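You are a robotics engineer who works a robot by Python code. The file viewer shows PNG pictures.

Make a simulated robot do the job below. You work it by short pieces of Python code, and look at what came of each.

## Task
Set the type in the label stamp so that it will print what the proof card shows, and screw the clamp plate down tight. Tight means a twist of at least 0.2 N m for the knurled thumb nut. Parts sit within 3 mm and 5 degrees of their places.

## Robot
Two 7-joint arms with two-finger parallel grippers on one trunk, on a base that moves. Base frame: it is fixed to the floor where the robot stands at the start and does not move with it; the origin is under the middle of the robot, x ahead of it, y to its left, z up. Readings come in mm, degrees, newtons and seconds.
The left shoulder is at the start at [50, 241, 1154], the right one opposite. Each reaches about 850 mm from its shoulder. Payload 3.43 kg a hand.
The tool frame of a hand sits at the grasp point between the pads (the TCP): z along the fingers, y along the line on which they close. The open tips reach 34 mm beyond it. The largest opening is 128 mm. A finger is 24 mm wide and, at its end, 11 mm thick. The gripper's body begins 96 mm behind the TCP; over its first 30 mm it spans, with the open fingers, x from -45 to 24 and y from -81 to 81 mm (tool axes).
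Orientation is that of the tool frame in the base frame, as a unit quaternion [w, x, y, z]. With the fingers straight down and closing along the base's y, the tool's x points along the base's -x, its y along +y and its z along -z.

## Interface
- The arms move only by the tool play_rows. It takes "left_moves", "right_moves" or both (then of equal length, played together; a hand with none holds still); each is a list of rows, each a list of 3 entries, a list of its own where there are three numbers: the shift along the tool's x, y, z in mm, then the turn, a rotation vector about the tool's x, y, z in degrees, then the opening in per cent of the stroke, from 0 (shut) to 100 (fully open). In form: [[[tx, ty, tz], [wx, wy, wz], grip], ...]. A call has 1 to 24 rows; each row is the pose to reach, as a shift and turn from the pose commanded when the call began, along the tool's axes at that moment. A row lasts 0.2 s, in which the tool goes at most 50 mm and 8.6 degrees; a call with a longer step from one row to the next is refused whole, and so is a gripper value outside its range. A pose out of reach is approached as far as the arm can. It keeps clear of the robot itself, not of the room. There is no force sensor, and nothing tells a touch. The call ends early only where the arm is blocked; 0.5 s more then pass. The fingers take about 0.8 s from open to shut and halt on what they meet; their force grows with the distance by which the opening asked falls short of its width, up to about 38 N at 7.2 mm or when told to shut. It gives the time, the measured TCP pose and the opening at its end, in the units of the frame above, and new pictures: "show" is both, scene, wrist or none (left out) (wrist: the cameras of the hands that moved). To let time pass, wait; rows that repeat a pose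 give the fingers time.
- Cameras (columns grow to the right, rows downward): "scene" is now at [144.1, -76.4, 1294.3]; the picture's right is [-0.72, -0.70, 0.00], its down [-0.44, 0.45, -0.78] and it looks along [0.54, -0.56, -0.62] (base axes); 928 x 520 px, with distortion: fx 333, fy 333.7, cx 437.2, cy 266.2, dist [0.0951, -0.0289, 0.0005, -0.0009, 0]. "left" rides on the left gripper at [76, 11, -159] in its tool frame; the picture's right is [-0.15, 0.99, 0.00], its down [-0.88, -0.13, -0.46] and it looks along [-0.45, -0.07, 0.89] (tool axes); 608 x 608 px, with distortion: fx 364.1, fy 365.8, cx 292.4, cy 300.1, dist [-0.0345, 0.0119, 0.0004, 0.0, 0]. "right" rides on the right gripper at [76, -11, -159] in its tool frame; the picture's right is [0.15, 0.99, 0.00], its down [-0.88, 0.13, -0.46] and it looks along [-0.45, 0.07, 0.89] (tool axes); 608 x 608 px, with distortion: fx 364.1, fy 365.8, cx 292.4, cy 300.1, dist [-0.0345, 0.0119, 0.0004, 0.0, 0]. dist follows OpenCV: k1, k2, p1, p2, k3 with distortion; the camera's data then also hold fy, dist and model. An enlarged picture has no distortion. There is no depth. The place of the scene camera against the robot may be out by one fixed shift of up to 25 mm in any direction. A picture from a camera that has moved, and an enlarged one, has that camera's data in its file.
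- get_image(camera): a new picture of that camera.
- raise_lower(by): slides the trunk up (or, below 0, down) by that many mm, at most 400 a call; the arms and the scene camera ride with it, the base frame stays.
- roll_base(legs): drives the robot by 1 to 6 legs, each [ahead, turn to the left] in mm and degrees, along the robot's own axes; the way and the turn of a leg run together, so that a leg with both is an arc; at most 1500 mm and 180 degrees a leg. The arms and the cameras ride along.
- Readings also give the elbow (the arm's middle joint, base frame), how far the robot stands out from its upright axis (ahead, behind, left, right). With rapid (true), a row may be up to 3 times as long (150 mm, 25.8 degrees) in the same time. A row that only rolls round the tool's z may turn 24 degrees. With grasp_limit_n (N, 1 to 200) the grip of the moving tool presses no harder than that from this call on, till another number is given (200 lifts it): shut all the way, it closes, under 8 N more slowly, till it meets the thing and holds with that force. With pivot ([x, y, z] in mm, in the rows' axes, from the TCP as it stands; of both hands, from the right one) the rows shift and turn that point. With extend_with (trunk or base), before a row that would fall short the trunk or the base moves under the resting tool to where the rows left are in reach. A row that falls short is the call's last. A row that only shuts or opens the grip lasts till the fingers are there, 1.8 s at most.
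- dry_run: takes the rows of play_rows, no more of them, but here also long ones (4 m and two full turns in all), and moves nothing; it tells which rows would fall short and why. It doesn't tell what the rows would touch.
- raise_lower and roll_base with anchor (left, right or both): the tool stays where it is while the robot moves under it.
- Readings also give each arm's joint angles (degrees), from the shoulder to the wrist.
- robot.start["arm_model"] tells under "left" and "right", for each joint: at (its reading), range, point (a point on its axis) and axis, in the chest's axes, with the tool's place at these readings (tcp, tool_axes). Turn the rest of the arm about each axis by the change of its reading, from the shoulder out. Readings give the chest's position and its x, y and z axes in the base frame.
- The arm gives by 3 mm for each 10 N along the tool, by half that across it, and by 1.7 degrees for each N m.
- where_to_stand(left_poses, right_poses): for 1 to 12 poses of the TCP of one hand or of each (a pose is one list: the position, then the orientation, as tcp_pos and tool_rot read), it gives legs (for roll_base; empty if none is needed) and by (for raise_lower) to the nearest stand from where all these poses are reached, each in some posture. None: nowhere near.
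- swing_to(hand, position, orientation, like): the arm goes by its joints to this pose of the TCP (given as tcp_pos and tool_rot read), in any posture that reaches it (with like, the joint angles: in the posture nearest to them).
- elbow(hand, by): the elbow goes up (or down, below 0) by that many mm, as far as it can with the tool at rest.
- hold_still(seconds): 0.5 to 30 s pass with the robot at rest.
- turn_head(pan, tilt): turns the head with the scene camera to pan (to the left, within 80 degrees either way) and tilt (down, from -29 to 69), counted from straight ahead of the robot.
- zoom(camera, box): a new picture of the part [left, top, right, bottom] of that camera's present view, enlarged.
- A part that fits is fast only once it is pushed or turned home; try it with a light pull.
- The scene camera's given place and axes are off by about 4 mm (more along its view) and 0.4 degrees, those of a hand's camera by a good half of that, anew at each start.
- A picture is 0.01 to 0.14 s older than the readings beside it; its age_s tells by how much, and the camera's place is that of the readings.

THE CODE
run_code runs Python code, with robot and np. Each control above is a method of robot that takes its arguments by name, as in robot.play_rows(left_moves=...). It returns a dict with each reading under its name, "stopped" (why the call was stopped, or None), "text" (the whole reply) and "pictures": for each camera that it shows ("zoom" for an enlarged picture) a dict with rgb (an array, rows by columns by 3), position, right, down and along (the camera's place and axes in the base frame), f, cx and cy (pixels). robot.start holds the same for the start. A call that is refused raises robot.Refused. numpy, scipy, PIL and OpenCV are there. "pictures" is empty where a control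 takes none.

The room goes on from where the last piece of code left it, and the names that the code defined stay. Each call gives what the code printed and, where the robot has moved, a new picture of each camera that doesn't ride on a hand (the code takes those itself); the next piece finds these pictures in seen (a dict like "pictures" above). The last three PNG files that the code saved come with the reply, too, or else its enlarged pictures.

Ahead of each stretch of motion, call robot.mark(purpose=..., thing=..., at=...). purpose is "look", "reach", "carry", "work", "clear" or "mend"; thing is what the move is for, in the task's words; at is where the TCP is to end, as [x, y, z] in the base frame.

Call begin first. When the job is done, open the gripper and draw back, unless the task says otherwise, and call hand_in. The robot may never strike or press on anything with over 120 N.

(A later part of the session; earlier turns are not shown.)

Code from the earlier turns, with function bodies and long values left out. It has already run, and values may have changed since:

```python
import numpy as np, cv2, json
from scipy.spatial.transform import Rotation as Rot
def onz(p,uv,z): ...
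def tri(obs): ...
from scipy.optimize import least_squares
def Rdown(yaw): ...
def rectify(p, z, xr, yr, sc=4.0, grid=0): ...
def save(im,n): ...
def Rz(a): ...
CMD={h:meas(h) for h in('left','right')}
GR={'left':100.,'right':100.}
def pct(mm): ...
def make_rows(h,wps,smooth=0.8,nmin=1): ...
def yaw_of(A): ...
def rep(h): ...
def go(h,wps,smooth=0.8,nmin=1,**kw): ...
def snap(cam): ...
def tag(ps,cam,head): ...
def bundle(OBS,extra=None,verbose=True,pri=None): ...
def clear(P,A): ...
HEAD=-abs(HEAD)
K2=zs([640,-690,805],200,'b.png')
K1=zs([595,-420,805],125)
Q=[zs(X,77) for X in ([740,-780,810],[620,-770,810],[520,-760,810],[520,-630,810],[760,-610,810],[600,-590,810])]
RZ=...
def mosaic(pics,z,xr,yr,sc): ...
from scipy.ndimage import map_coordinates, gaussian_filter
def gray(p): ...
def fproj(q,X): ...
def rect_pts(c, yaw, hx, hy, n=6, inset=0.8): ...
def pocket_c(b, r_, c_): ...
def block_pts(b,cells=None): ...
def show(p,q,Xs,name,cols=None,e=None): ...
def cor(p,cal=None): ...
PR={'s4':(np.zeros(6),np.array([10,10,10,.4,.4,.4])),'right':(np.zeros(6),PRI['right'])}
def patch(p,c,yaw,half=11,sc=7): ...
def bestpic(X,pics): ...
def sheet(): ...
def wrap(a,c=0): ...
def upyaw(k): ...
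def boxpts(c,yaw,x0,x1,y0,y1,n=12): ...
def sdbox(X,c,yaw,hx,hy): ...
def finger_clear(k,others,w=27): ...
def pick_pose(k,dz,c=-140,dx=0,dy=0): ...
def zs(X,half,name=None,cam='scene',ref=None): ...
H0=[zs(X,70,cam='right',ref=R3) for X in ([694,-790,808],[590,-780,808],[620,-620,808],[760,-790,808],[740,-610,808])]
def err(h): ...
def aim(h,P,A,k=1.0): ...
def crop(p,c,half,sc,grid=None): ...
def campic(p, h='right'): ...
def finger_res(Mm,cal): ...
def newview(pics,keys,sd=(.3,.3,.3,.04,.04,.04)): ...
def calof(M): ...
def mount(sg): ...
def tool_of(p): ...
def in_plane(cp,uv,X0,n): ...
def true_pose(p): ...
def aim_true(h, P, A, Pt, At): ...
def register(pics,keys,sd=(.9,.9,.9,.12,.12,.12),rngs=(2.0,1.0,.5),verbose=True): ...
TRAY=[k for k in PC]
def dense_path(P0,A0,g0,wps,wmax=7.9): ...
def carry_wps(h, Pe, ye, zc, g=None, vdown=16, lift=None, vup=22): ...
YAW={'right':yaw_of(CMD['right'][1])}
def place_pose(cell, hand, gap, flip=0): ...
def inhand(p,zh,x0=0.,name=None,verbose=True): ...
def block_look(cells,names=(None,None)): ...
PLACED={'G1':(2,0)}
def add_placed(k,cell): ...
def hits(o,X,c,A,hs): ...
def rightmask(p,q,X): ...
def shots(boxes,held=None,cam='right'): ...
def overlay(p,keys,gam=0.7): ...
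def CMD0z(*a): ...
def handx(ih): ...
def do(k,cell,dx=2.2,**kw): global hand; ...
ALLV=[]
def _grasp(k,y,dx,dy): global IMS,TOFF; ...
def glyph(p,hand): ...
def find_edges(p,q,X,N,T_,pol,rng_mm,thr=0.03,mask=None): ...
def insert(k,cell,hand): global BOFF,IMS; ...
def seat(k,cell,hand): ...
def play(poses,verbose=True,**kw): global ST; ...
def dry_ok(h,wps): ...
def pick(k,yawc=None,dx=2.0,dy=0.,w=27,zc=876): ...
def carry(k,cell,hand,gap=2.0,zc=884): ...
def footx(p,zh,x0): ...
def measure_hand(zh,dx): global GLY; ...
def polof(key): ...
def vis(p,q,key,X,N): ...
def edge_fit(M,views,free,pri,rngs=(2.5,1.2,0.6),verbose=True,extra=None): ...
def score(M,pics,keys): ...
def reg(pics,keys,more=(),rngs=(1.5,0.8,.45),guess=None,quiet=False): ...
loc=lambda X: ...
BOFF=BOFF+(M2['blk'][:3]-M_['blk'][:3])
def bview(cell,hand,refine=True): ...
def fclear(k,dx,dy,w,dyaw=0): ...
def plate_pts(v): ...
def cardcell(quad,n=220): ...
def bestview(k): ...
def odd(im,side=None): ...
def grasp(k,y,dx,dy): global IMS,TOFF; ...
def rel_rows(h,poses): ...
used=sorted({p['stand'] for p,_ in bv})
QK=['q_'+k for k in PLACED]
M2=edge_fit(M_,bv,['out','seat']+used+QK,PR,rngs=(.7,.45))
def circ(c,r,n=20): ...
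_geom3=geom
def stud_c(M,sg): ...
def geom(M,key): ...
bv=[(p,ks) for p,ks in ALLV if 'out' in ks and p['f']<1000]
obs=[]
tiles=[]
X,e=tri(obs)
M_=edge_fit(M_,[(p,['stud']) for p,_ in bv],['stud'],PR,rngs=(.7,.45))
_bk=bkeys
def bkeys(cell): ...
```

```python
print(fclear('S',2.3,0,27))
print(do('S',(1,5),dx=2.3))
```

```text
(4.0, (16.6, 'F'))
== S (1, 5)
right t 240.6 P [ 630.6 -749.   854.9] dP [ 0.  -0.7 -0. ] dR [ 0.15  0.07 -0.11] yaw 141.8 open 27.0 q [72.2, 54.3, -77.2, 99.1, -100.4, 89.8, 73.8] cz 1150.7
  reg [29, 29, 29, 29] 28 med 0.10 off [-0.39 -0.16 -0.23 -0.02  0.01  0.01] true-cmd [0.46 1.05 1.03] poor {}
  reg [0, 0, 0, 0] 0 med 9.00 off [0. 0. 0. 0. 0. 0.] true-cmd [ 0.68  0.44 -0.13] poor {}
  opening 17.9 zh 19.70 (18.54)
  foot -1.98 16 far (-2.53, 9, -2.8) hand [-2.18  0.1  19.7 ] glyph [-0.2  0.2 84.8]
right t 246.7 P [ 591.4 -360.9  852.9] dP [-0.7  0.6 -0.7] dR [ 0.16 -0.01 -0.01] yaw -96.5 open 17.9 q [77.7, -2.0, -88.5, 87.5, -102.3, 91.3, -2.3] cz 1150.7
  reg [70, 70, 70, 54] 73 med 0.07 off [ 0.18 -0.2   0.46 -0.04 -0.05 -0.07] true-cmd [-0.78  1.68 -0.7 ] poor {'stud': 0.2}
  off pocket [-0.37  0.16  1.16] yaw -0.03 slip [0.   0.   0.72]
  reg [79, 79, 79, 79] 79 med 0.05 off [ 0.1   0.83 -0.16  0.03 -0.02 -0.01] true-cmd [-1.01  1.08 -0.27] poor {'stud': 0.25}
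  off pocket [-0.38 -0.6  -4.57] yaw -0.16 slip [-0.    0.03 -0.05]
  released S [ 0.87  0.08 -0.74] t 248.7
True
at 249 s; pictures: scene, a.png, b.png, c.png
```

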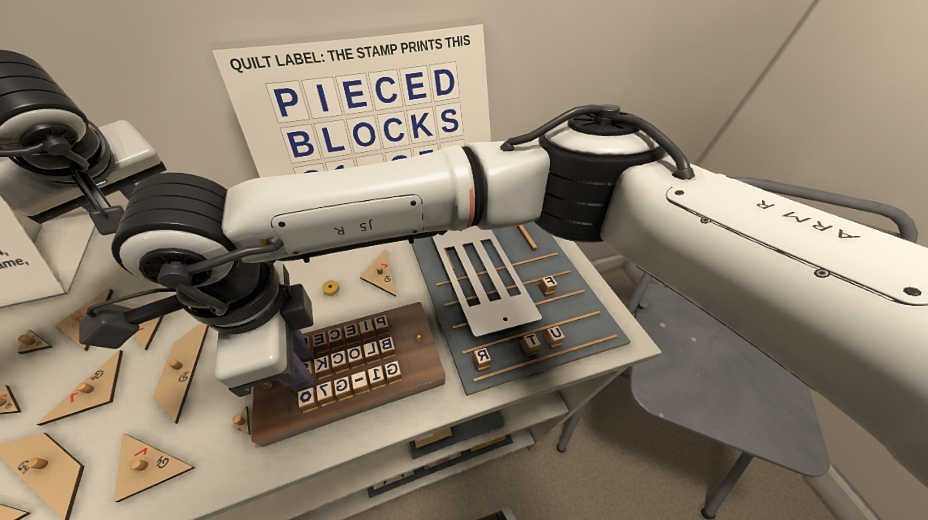

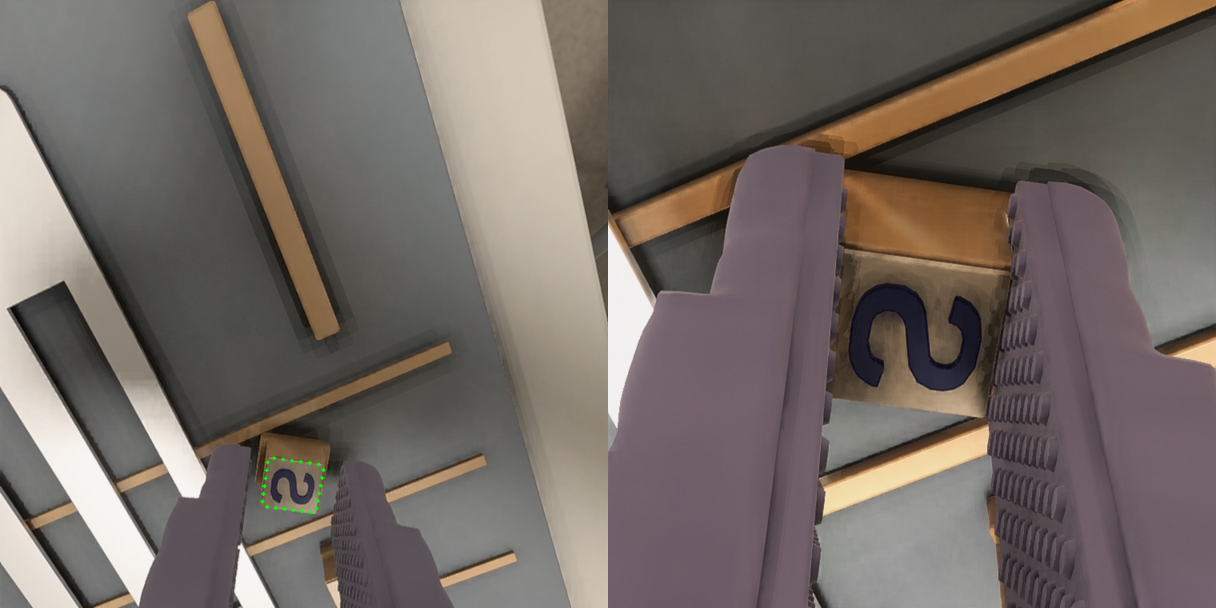

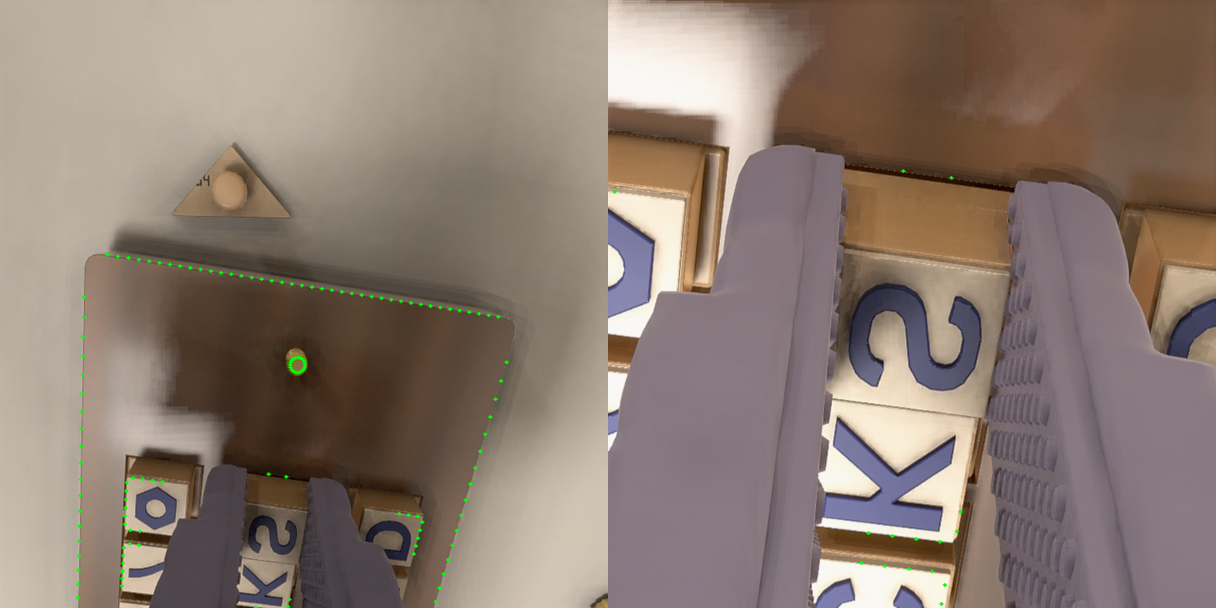

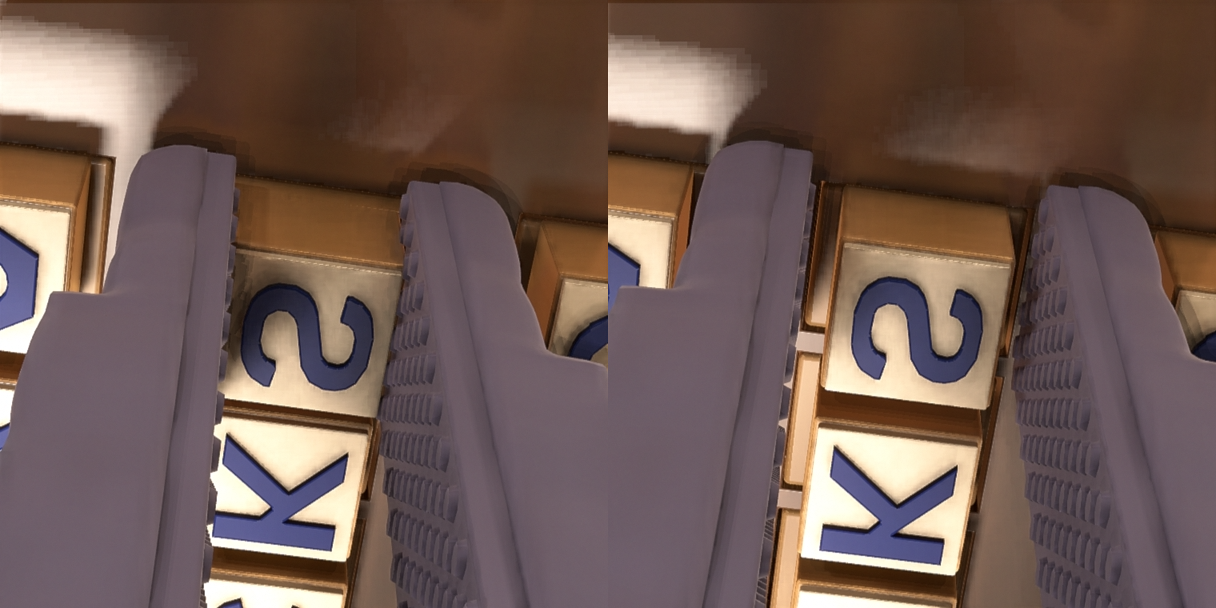

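```python
def plate_frame(v): return np.array(v[:3]),Rz(v[3])@Rot.from_rotvec(np.radians([v[4],v[5],0])).as_matrix()
def plate_local(d):
    o=[rect_pts([0,0,0],0,d[0],d[1],24,.88)]
    for i in (-1,0,1):
        X,N,T_=rect_pts([36.*i,0,0],0,d[2],d[3],10,.8); o.append((X,-N,T_))
    for sg in (-1,1):
        X,N,T_=circ([0,sg*d[4],0],d[5],16); o.append((X,-N,T_))
    return [np.concatenate([x[k] for x in o]) for k in range(3)]
_geom4=geom
def geom(M,key):
    if key=='plate':
        c,G=plate_frame(M['plate']); X,N,T_=plate_local(M['pdim']); return c+X@G.T,N@G.T,T_@G.T
    return _geom4(M,key)
def vis(p,q,key,X,N):
    m=rightmask(p,q,X) if p['cam']!='scene' else np.ones(len(X),bool)
    if key=='out': m=m&(((q['position']-X)*N).sum(1)<2)
    if key=='plate': m=m&(((q['position']-X)*N).sum(1)<0)
    return m
M_['plate']=np.array([657.2,-663.1,796.5,-96.6,0,0]); M_['pdim']=np.array([56.5,115,10,64.5,100,3.5])
PV=[(p,['plate']) for p in H0+RZ[:3]+Q+[K2]+[p for p,ks in ALLV if ks and ks[0][:2]=='p_']]
M_=edge_fit(M_,PV,['plate','pdim'],PR,rngs=(2.5,1.5,.8,.5))
cand=[p for p,_ in PV if p['cam']=='right' and p['f']<1000]
def nvis(p):
    q=cor(p); X,N,_=geom(M_,'plate'); u=fproj(q,X); return ((u>0)&(u<608)).all(1).sum()
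cand.sort(key=nvis,reverse=True)
save(np.hstack([overlay(p,['plate']) for p in cand[:2]]),'a.png'); save(np.hstack([overlay(p,['plate']) for p in cand[2:4]]),'b.png')
show(K2,cor(K2),[geom(M_,'plate')[0]],'c.png');
```

```text
n 1099 median |r| 0.19
plate [ 6.5693e+02 -6.6284e+02  7.9686e+02 -9.6440e+01  2.7000e-01  3.0400e+00] sd [0.03 0.03 0.08 0.02 0.03 0.06]
pdim [ 57.44 115.25  10.32  64.61 100.21   3.5 ] sd [0.04 0.06 0.04 0.05 0.08 0.06]
at 249 s; pictures: a.png, b.png, c.png
```

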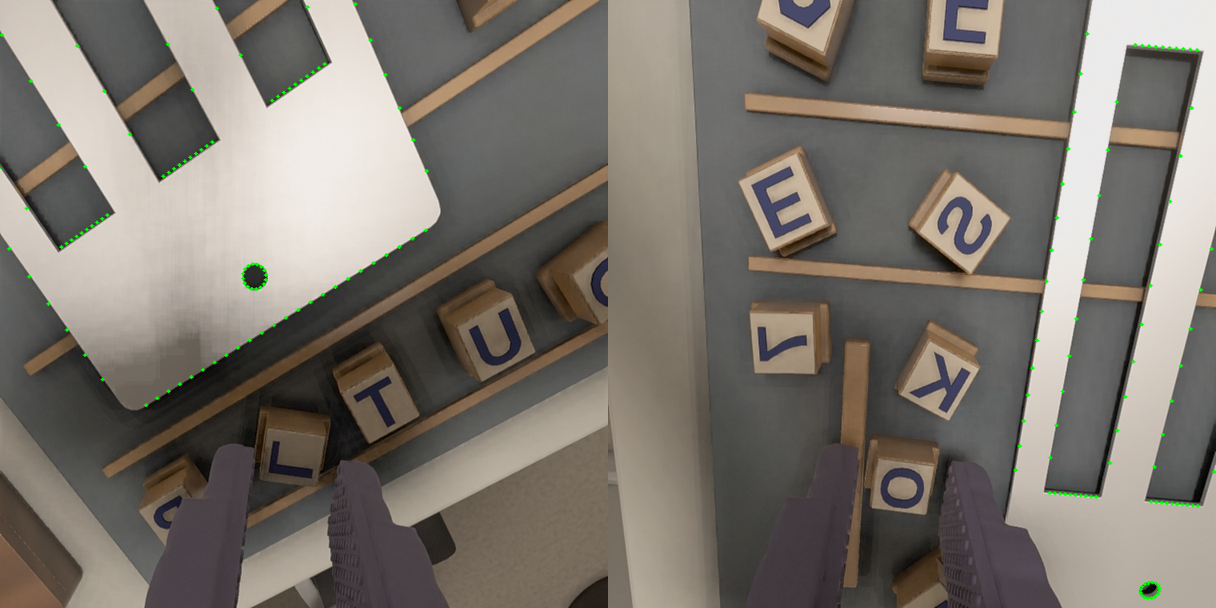

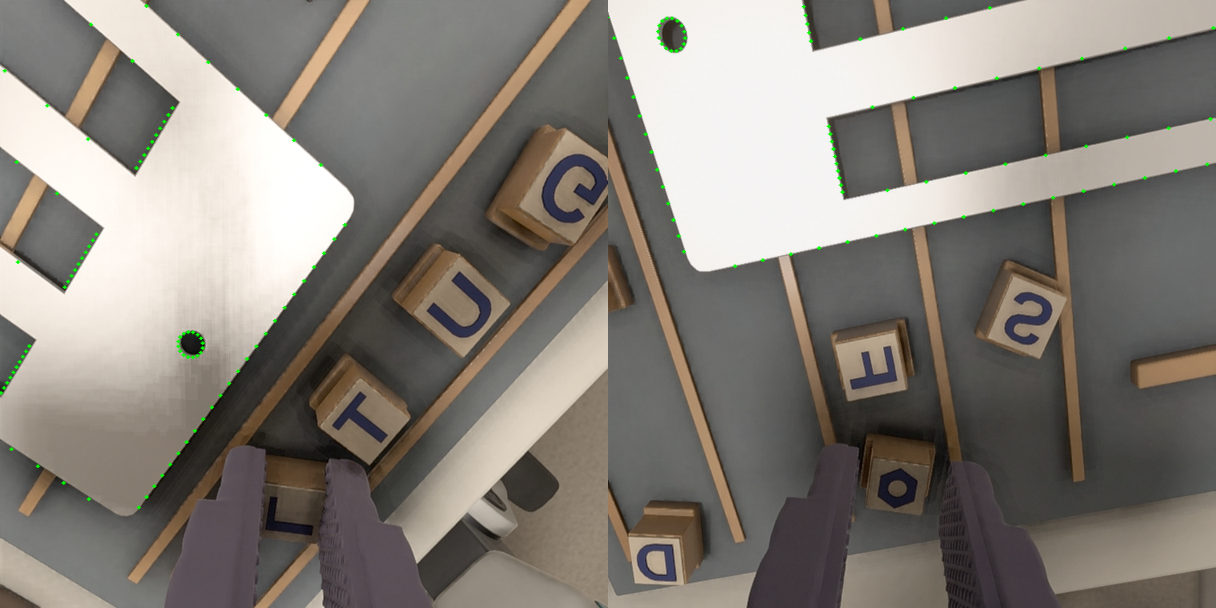

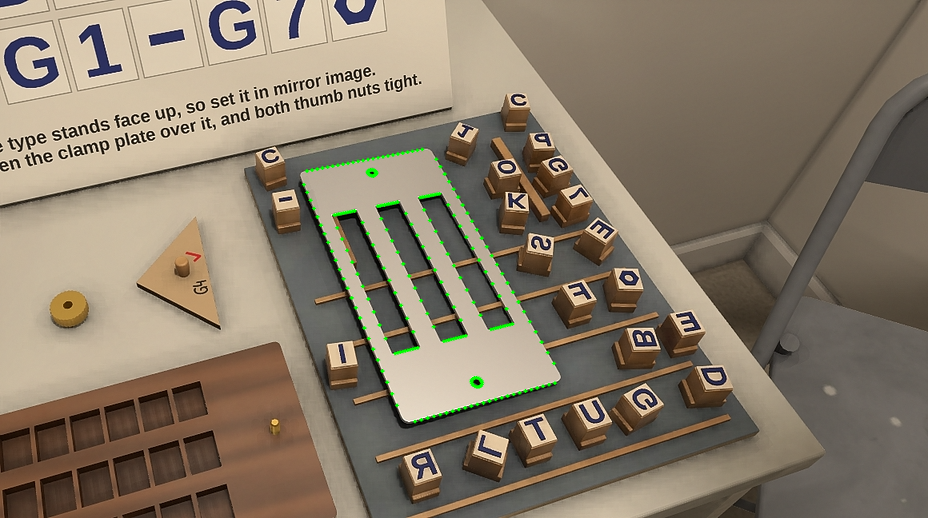

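```python
c,G=plate_frame(M_['plate']); print(G.round(3))
p=cand[1]; q=cor(p)
print('ribs at right edge',((onz(q,[(1043-608,286),(1068-608,131),(1043-608,280),(1043-608,292)],790.5)-c)@G).round(1))
print('rib ends',tri([(cor(cand[1]),(752-608,263)),(cor(H0[1]),(89,578))]),tri([(cor(cand[1]),(748-608,101)),(cor(H0[1]),(143,342))]))
save(np.hstack([rectify(cor(H0[2]),796,(600,760),(-680,-570),5,20),rectify(cor(Q[4]),796,(600,760),(-680,-570),5,20)]),'a.png')
print(((np.array([[*M_['p_'+k][:2],812] for k in TRAY])-c)@G).round(),TRAY)
```

```text
[[-0.112  0.994 -0.011]
 [-0.992 -0.112 -0.052]
 [-0.053  0.005  0.999]]
ribs at right edge [[ 57.6  -2.6  -3.3]
 [ 57.7 -44.1  -3.1]
 [ 57.9  -4.3  -3.3]
 [ 57.3  -0.8  -3.3]]
rib ends (array([ 637.93927574, -809.96111155,  789.357227  ]), [0.02, 0.02]) (array([ 595.89872073, -805.61782066,  788.04836046]), [0.03, 0.03])
[[ -62. -149.   13.]
 [  15. -150.   17.]
 [  52. -150.   19.]
 [  90.  -65.   20.]] ['R', 'T', 'U', 'F']
at 249 s; pictures: a.png
```

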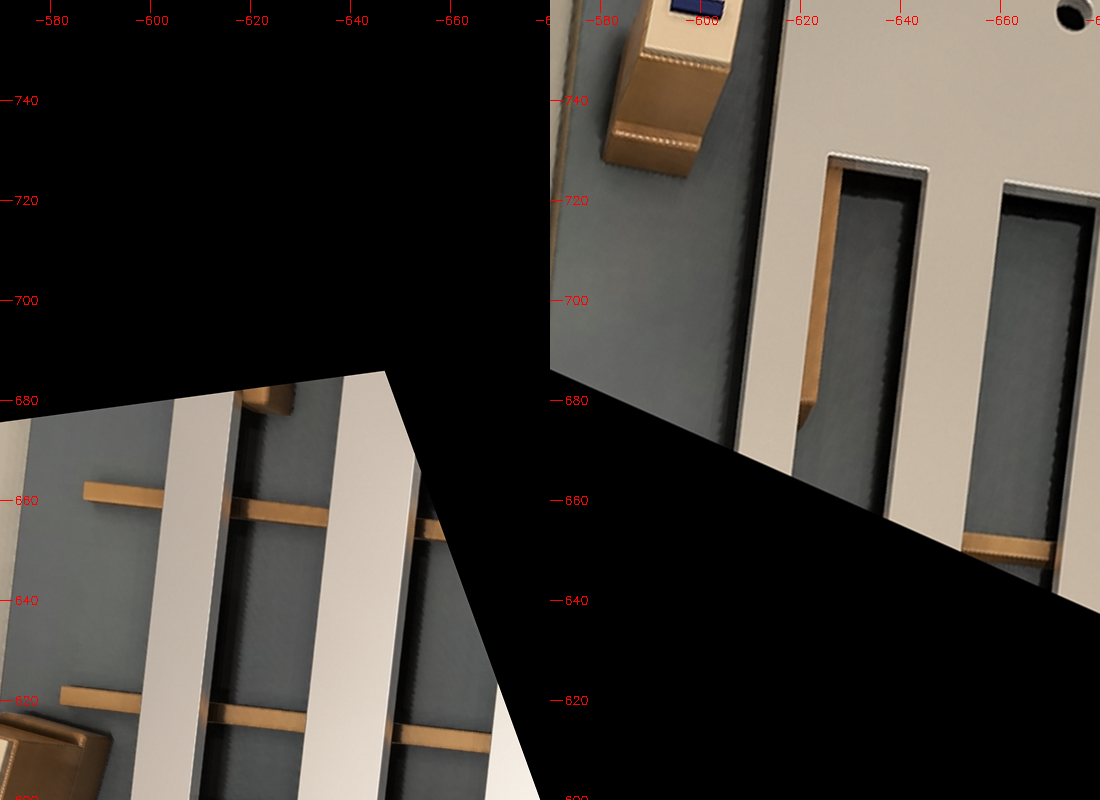

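```python
def plate_grasp(M,dz):
    c,G=plate_frame(M['plate']); A=np.stack([G[:,1],G[:,0],-G[:,2]],1); return c+G@[0,14,-4.4+34+dz],A
P,A=plate_grasp(M_,16); print(P,yaw_of(A))
robot.mark(purpose='reach',thing='clamp plate',at=[float(v) for v in plate_grasp(M_,0)[0]])
P0,A0=CMD['right']; TO=np.array([-.3,.8,.3])
wps=[(P0+[0,0,28],A0,None,22),(np.r_[(P0[:2]*.5+P[:2]*.5),888],Rdown(-141),pct(100)),(P-TO+[0,0,26],A,pct(125)),(P-TO,A,pct(125),20)]
if dry_ok('right',wps+[(P-[0,0,16],A,None)]):
    go('right',wps,smooth=1.0); YAW['right']=wrap(yaw_of(A),-180)
    pics=shots([[60,0,548,400],[180,0,440,260]]); keys=['plate']+['p_'+j for j in TRAY]
    Pt,At,n,per=reg(pics,keys,guess=TO); save(np.hstack([overlay(p,keys) for p in pics]),'a.png'); print((Pt-P).round(2),np.degrees(Rot.from_matrix(At@A.T).as_rotvec()).round(2))
    SS=snap('scene'); tag([SS],'scene',HEAD); SS['stand']='s4'; F1=zs([586,-415,820],95,ref=SS)
    save(np.hstack([F1['rgb']]),'b.png'); save(patch(F1,M_['blk'][:3]+[0,0,18],M_['blk'][3],half=75,sc=5)[:,::-1].copy(),'c.png')
```

```text
[ 670.36056877 -666.79418419  842.46231213] 173.56243049414314
right t 252.2 P [ 670.3 -667.1  842.5] dP [-0.4  0.5  0.3] dR [-0.15  0.1   0.14] yaw 173.7 open 124.2 q [72.6, 41.0, -78.5, 91.8, -101.3, 88.1, 47.7] cz 1150.7
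  reg [218, 218, 218, 218] 218 med 0.05 off [-0.72 -0.74  0.39 -0.06  0.05  0.01] true-cmd [-0.23  1.2   0.51] poor {}
[0.07 0.4  0.21] [-0.2   0.16  0.29]
at 252 s; pictures: scene, a.png, b.png, c.png
```

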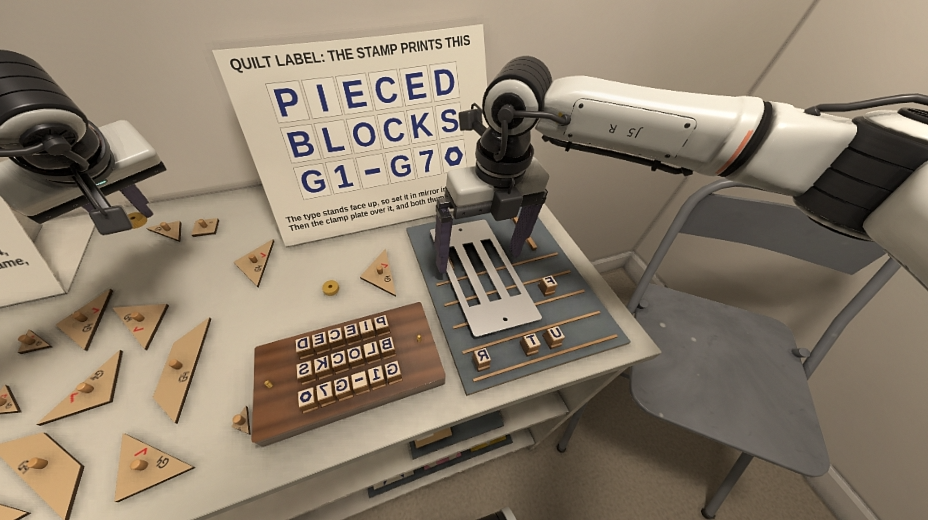

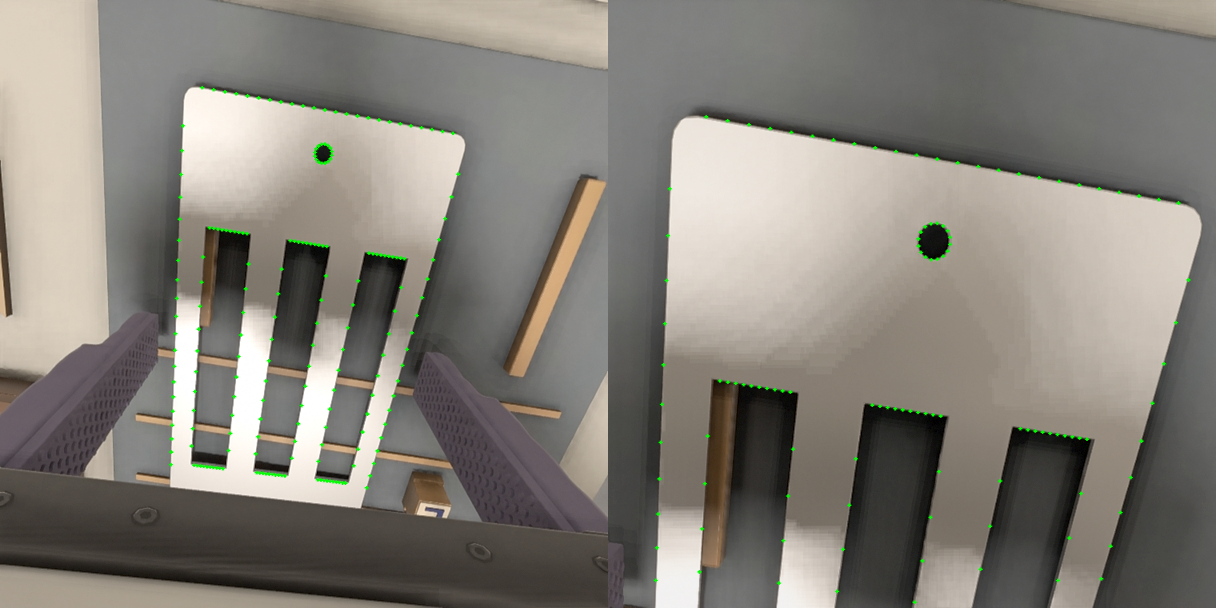

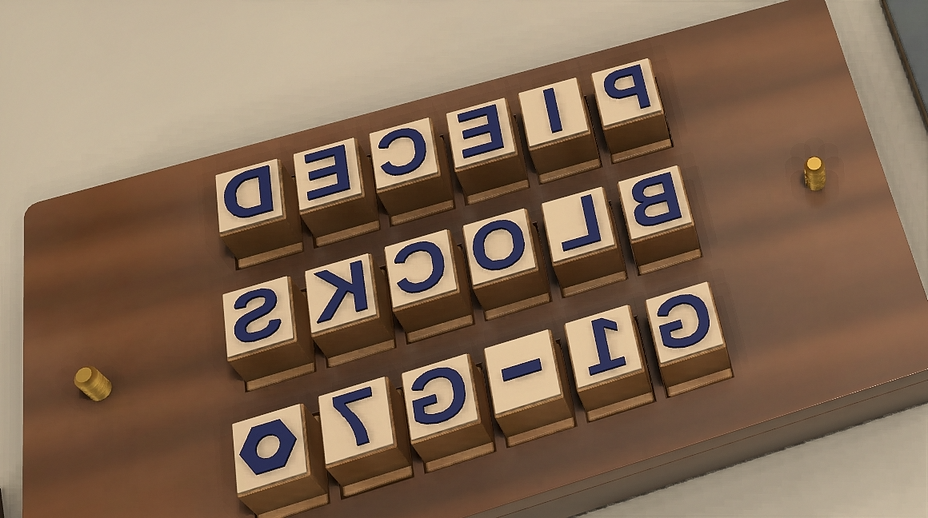

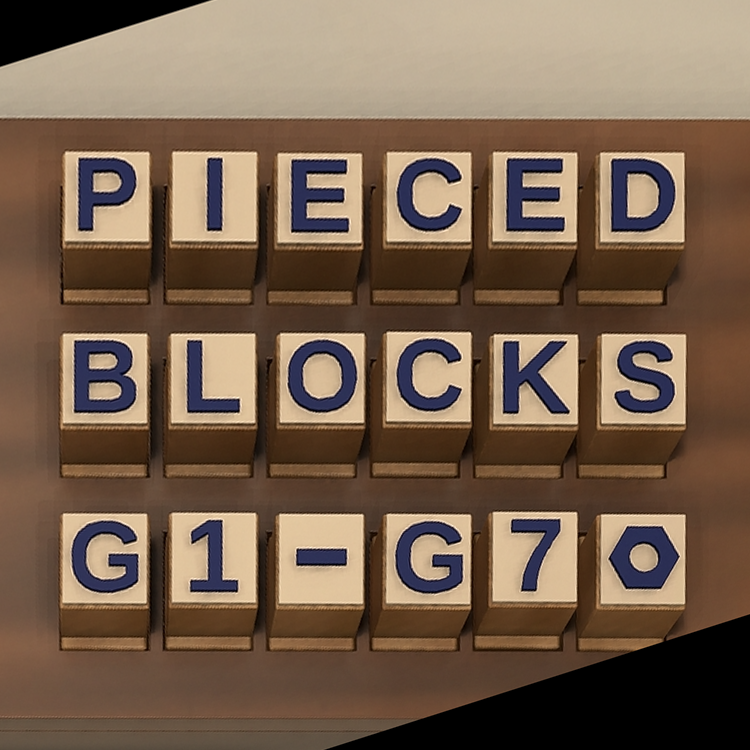

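```python
def aim6(h,P,A,Pt,At): return CMD[h][0]+(P-Pt), A@At.T@CMD[h][1]
P,A=plate_grasp(M_,0); Pc_,Ac_=aim6('right',P,A,Pt,At)
ps=make_rows('right',[(Pc_,Ac_,None,7)],smooth=0.8)
play({'right':ps+[(Pc_,Ac_,pct(104))]})
PB=[[60,0,548,400],[180,0,440,260]]
pics=shots(PB); keys=['plate']
def plate_in_hand(pics,v0):
    # the plate's pose in tool axes
    M=dict(M_); M['plate']=np.array(v0,float); cps=[]
    for p in pics:
        c=campic(p); c['w']=p['w']; c['held']=None; c['occ']=[]; c['intool']=True; cps.append(c)
    return cps
Pt,At,n,per=reg(pics,keys,guess=np.array([-.2,1.2,.5])); save(np.hstack([overlay(p,keys) for p in pics]),'a.png')
c,G=plate_frame(M_['plate']); HPL=(At.T@(c-Pt),At.T@G); print(HPL[0].round(2),HPL[1].round(4))
SS=snap('scene'); tag([SS],'scene',HEAD); SS['stand']='s4'; F2=zs([670,-665,800],77,'b.png',ref=SS)
```

```text
right t 254.0 P [ 670.6 -667.4  824.2] dP [-0.2 -0.2 -1.8] dR [ 0.1   0.02 -0.15] yaw 173.1 open 114.2 q [70.9, 41.0, -78.9, 91.2, -102.4, 85.9, 47.5] cz 1150.7
  reg [201, 201, 201, 201] 201 med 0.05 off [-0.82 -0.53 -0.33 -0.04  0.03  0.08] true-cmd [-0.02  1.12  0.4 ] poor {}
[-14.25   0.09  29.48] [[ 0.0026  1.      0.001 ]
 [ 1.     -0.0026 -0.004 ]
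 [-0.004   0.001  -1.    ]]
at 254 s; pictures: scene, a.png, b.png
```

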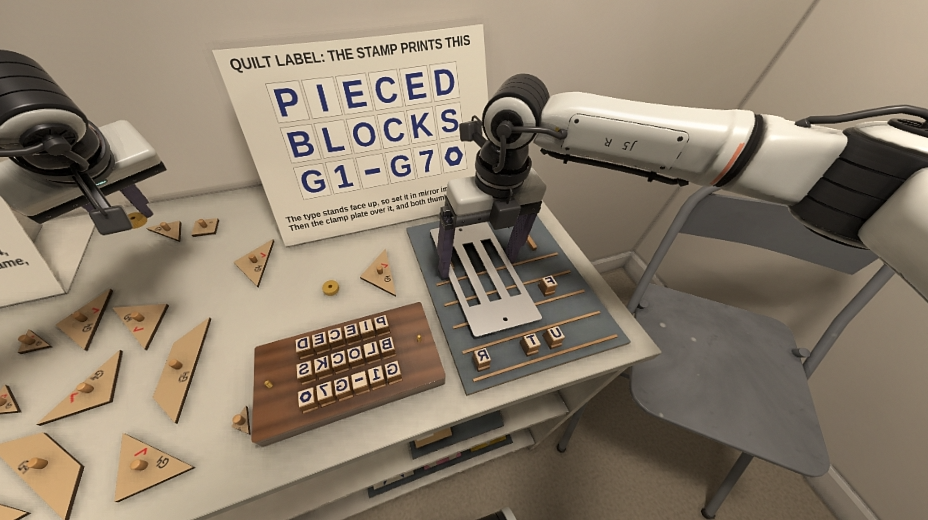

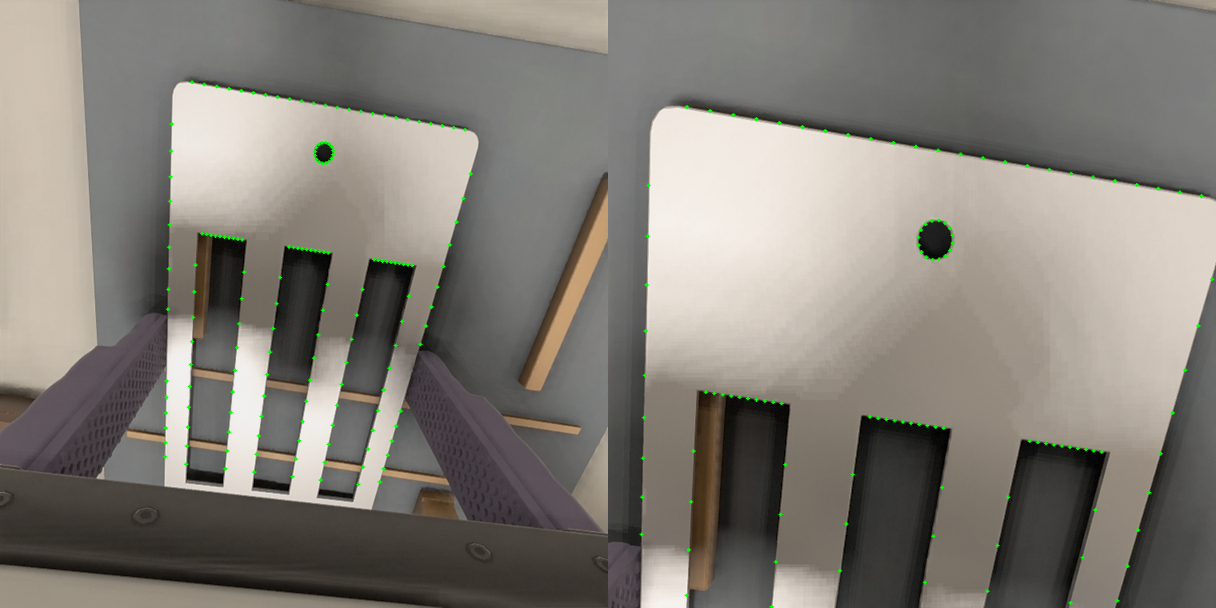

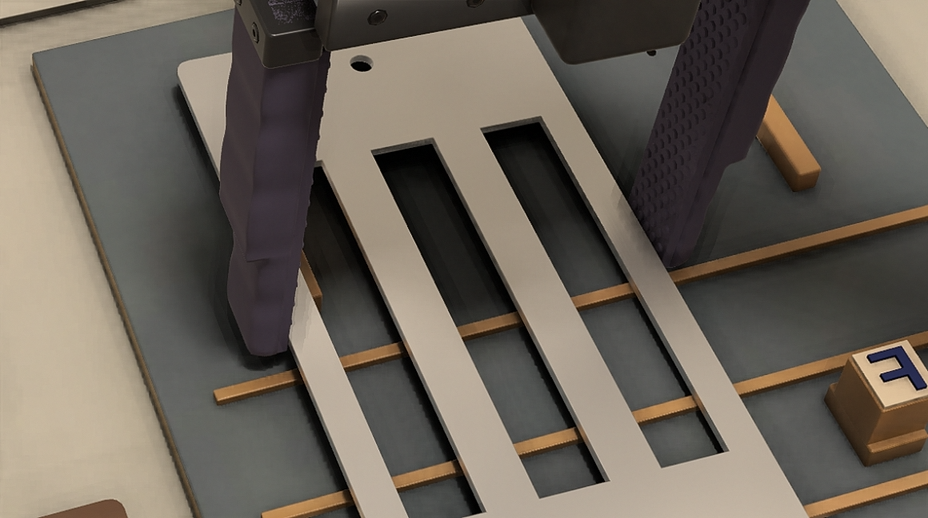

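```python
def set_plate(c,G):
    yw=np.degrees(np.arctan2(G[1,0],G[0,0])); best=None
    f=lambda x:Rot.from_matrix(plate_frame(np.r_[c,x])[1].T@G).as_rotvec()
    M_['plate']=np.r_[c,least_squares(f,[yw,0,0]).x]
def fit_plate_in_hand(pics,rngs=(2,1,.5)):
    global HPL
    Pt,At=true_pose(pics[0]); set_plate(Pt+At@HPL[0],At@HPL[1])
    PR['plate']=(M_['plate'].copy(),np.array([2,2,2,2,2,2.]))
    M=edge_fit(M_,[(p,['plate']) for p in pics],['plate'],PR,rngs=rngs,verbose=False); M_['plate']=M['plate']
    c,G=plate_frame(M['plate']); new=(At.T@(c-Pt),At.T@G)
    print('  plate in hand',new[0].round(2),'moved',(new[0]-HPL[0]).round(2),np.degrees(Rot.from_matrix(new[1]@HPL[1].T).as_rotvec()).round(2),score(M_,pics,['plate'])[:2]); HPL=new
P0,A0=CMD['right']; yP=wrap(yaw_of(A0),-180); b=M_['blk']
robot.mark(purpose='carry',thing='clamp plate',at=[float(v) for v in b[:3]+Rz(b[3])@[0,14.2,34.5]])
go('right',[(P0+[0,0,15],Rdown(yP),None,7)],smooth=0.8); YAW['right']=yP
pics=shots(PB); fit_plate_in_hand(pics); save(np.hstack([overlay(p,['plate']) for p in pics]),'a.png')
```

```text
right t 255.1 P [ 670.4 -667.6  842. ] dP [-0.4 -0.4  1. ] dR [ 0.01  0.11 -0.05] yaw 173.2 open 114.2 q [73.2, 39.4, -79.5, 91.4, -102.9, 89.9, 49.5] cz 1150.7
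  plate in hand [-14.24   0.11  29.41] moved [ 0.01  0.01 -0.07] [ 0.2  -0.03 -0.01] (np.int64(202), np.float64(0.06506323090352151))
at 255 s; pictures: scene, a.png
```

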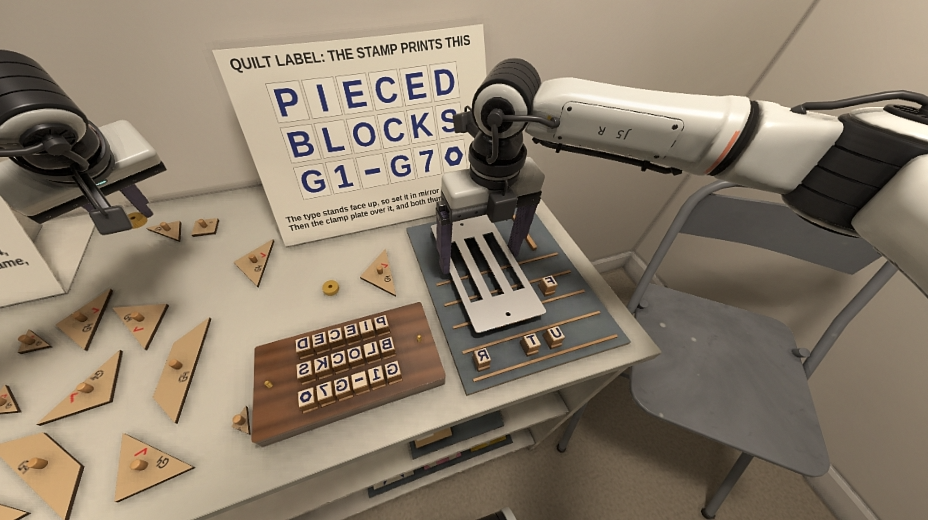

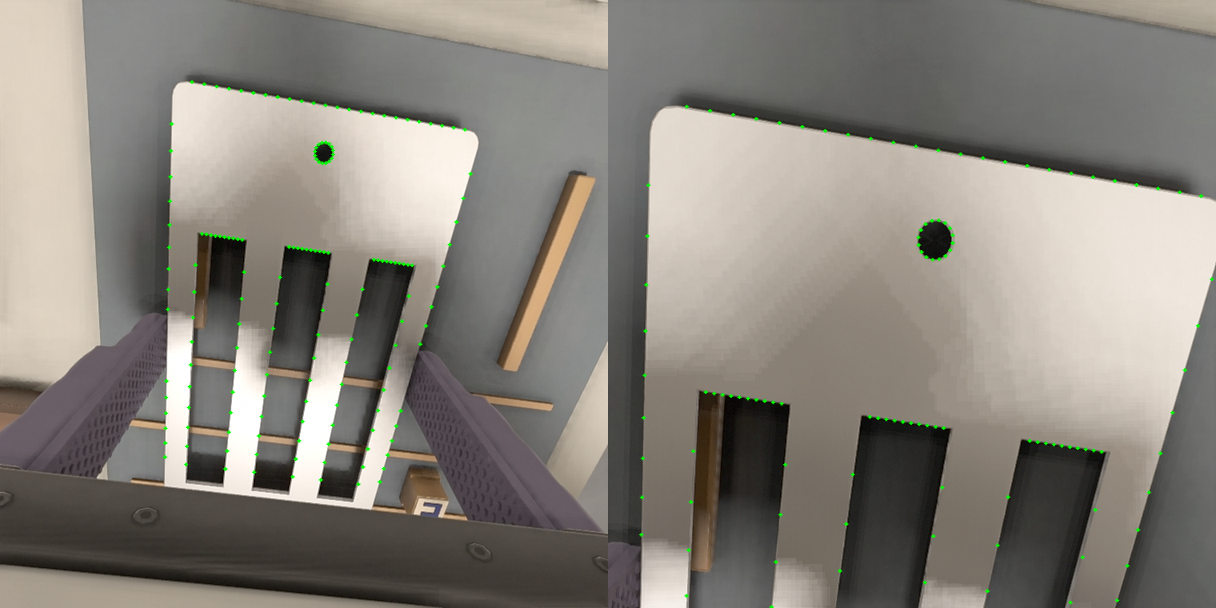

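```python
def plate_blocks(p,q,X,mg=0.5):
    Pt,At=true_pose(p); c=Pt+At@HPL[0]; G=At@HPL[1]; o=(q['position']-c)@G; L=(X-c)@G; d=M_['pdim']; hit=np.zeros(len(X),bool)
    for z in (0,-3):
        t=(z-o[2])/(L[:,2]-o[2]); h=o+(L-o)*t[:,None]; ins=(np.abs(h[:,0])<d[0]+mg)&(np.abs(h[:,1])<d[1]+mg)
        op=np.zeros(len(X),bool)
        for i in (-1,0,1): op|=(np.abs(h[:,0]-36*i)<d[2]-mg)&(np.abs(h[:,1])<d[3]-mg)
        op|=np.hypot(h[:,0],np.abs(h[:,1])-d[4])<d[5]-mg
        hit|=ins&~op&(t<1)
    return hit
_vis=vis
def vis(p,q,key,X,N):
    m=_vis(p,q,key,X,N)
    if p.get('pl') and key!='plate': m=m&~plate_blocks(p,q,X)
    return m
def overlay(p,keys,gam=0.7):
    q=cor(p); Xs=[]
    for k in keys:
        X,N,_=geom(M_,k); Xs.append(X[vis(p,q,k,X,N)])
    return show(dict(p,rgb=(255*(p['rgb']/255.)**gam).astype(np.uint8)),q,[np.concatenate(Xs)],None)
def plate_target(gap):   # gap: the plate's underside above the block's top
    b=M_['blk']; G=Rz(b[3]); c=b[:3]+[0,0,gap+3]; A=G@HPL[1].T; return c-A@HPL[0],A
P,A=plate_target(22.5); print(P,yaw_of(A),A[:,2])
wps=carry_wps('right',P-BOFF,yaw_of(A),878,vdown=10); wps[-1]=(wps[-1][0],A,None,10)
if dry_ok('right',wps):
    go('right',wps,smooth=1.5); YAW['right']=yaw_of(A)
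    def plate_view(name='a.png'):
        pics=shots([[60,0,548,400],[170,140,430,400],[230,20,410,200]])
        for p in pics: p['pl']=True
        fit_plate_in_hand(pics,rngs=(.8,.5)); keys=['out','stud']+['q_'+j for j in PLACED]
        Pt,At,n,per=reg(pics,keys,guess=BOFF,quiet=True); c=Pt+At@HPL[0]; G=At@HPL[1]; set_plate(c,G); b=M_['blk']
        print('  n',n,'true-cmd',(Pt-CMD['right'][0]).round(2),'plate vs block',((c-b[:3])@Rz(b[3])-[0,0,3]).round(2),'rot',np.degrees(Rot.from_matrix(Rz(b[3]).T@G).as_rotvec()).round(2))
        save(np.hstack([overlay(p,keys+['plate']) for p in pics[:2]]),name); save(overlay(pics[2],keys+['plate']),'b.png'); return Pt,At
    Pt,At=plate_view()
```

```text
[ 587.0752983  -401.53918009  861.95576496] -96.626881153246 [-2.84441361e-04  1.67749894e-03 -9.99998553e-01]
right t 258.6 P [ 588.1 -402.9  861.4] dP [ 0.4  0.2 -0.8] dR [-0.26 -0.01 -0.18] yaw -96.8 open 114.2 q [77.9, 5.7, -87.1, 95.4, -101.8, 92.8, -2.1] cz 1150.7
  plate in hand [-14.31   0.15  29.74] moved [-0.07  0.04  0.33] [-0.17  0.3  -0.06] (np.int64(231), np.float64(0.08217429565733851))
  n 626 true-cmd [-0.27  1.28 -0.69] plate vs block [ 0.36 -0.32 21.76] rot [ 0.33 -0.17 -0.05]
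at 259 s; pictures: scene, a.png, b.png
```

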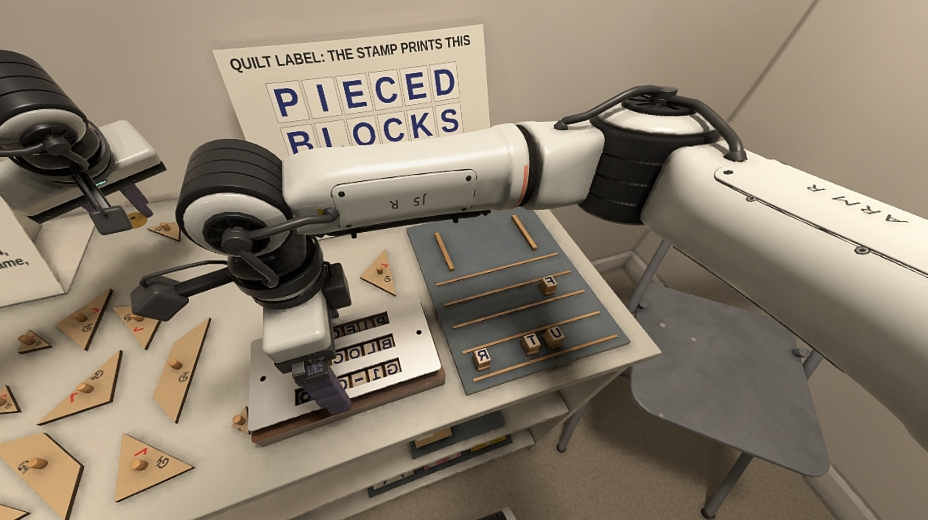

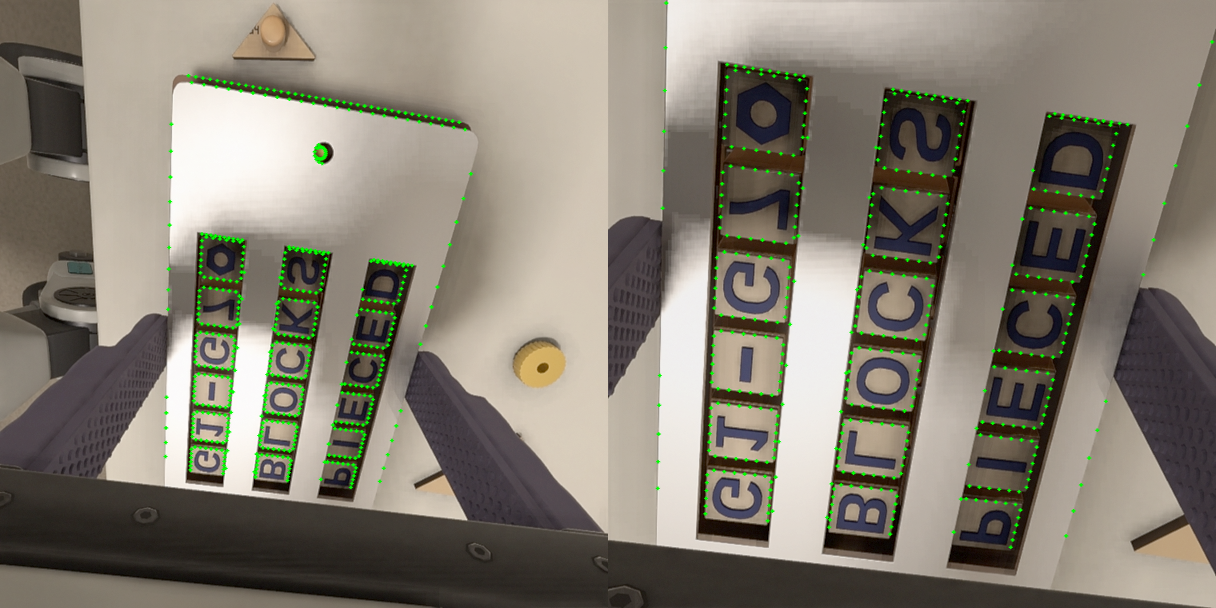

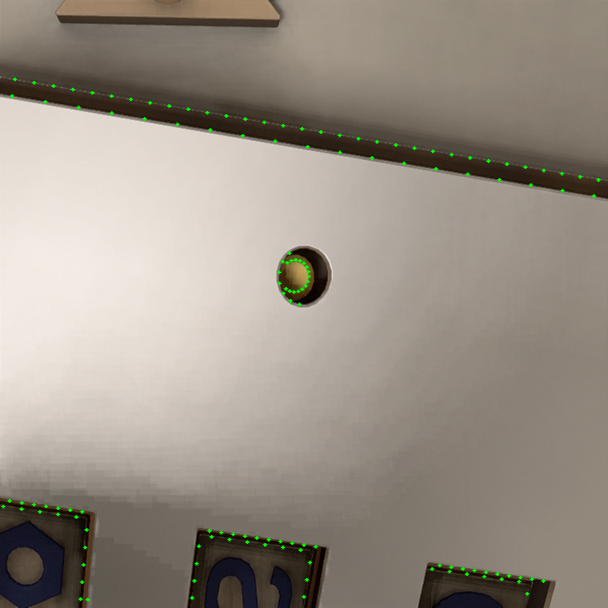

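```python
P,A=plate_target(13); Pc_,Ac_=aim6('right',P,A,Pt,At); g=GR['right']
play({'right':[(Pc_+[0,0,z],Ac_,g) for z in (8,5.5,3,0)]},verbose=False)
Pt,At=plate_view()
```

```text
plate in hand [-14.15   0.09  29.76] moved [ 0.16 -0.06  0.03] [-0.27 -0.52  0.05] (np.int64(255), np.float64(0.04727902557530621))
  n 738 true-cmd [-0.42  1.06 -0.17] plate vs block [-0.09  0.07 13.42] rot [-0.25 -0.46 -0.12]
at 260 s; pictures: scene, a.png, b.png
```

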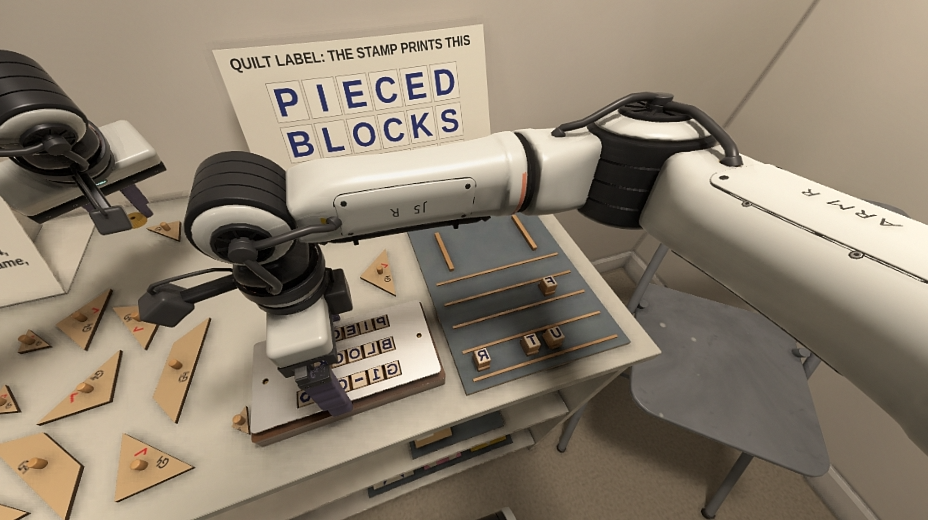

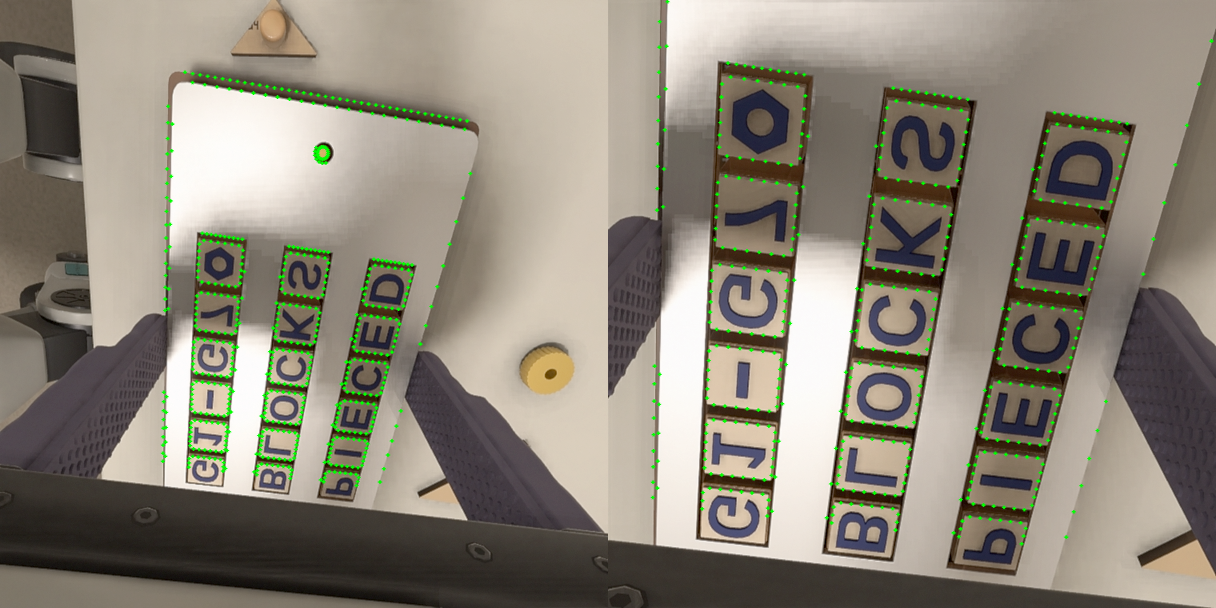

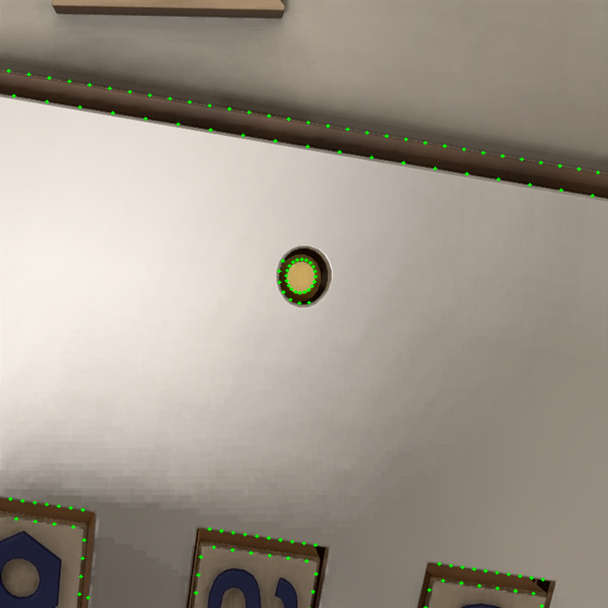

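```python
P0,A0=CMD['right']; P1=P0+[0.05,-0.05,0]
play({'right':[(P1-[0,0,z],A0,g) for z in (2,4.5,8.5,11.7)]},verbose=False)
Pt,At=plate_view()
SS=snap('scene'); tag([SS],'scene',HEAD); SS['stand']='s4'; F2=zs([580,-470,815],77,'c.png',ref=SS)
```

```text
plate in hand [-14.22   0.04  29.61] moved [-0.07 -0.05 -0.16] [-0.17 -0.03 -0.04] (np.int64(235), np.float64(0.04502791085649212))
  n 628 true-cmd [-0.47  1.21  0.58] plate vs block [-0.15  0.07  2.64] rot [-0.32 -0.65 -0.12]
at 261 s; pictures: scene, a.png, b.png, c.png
```

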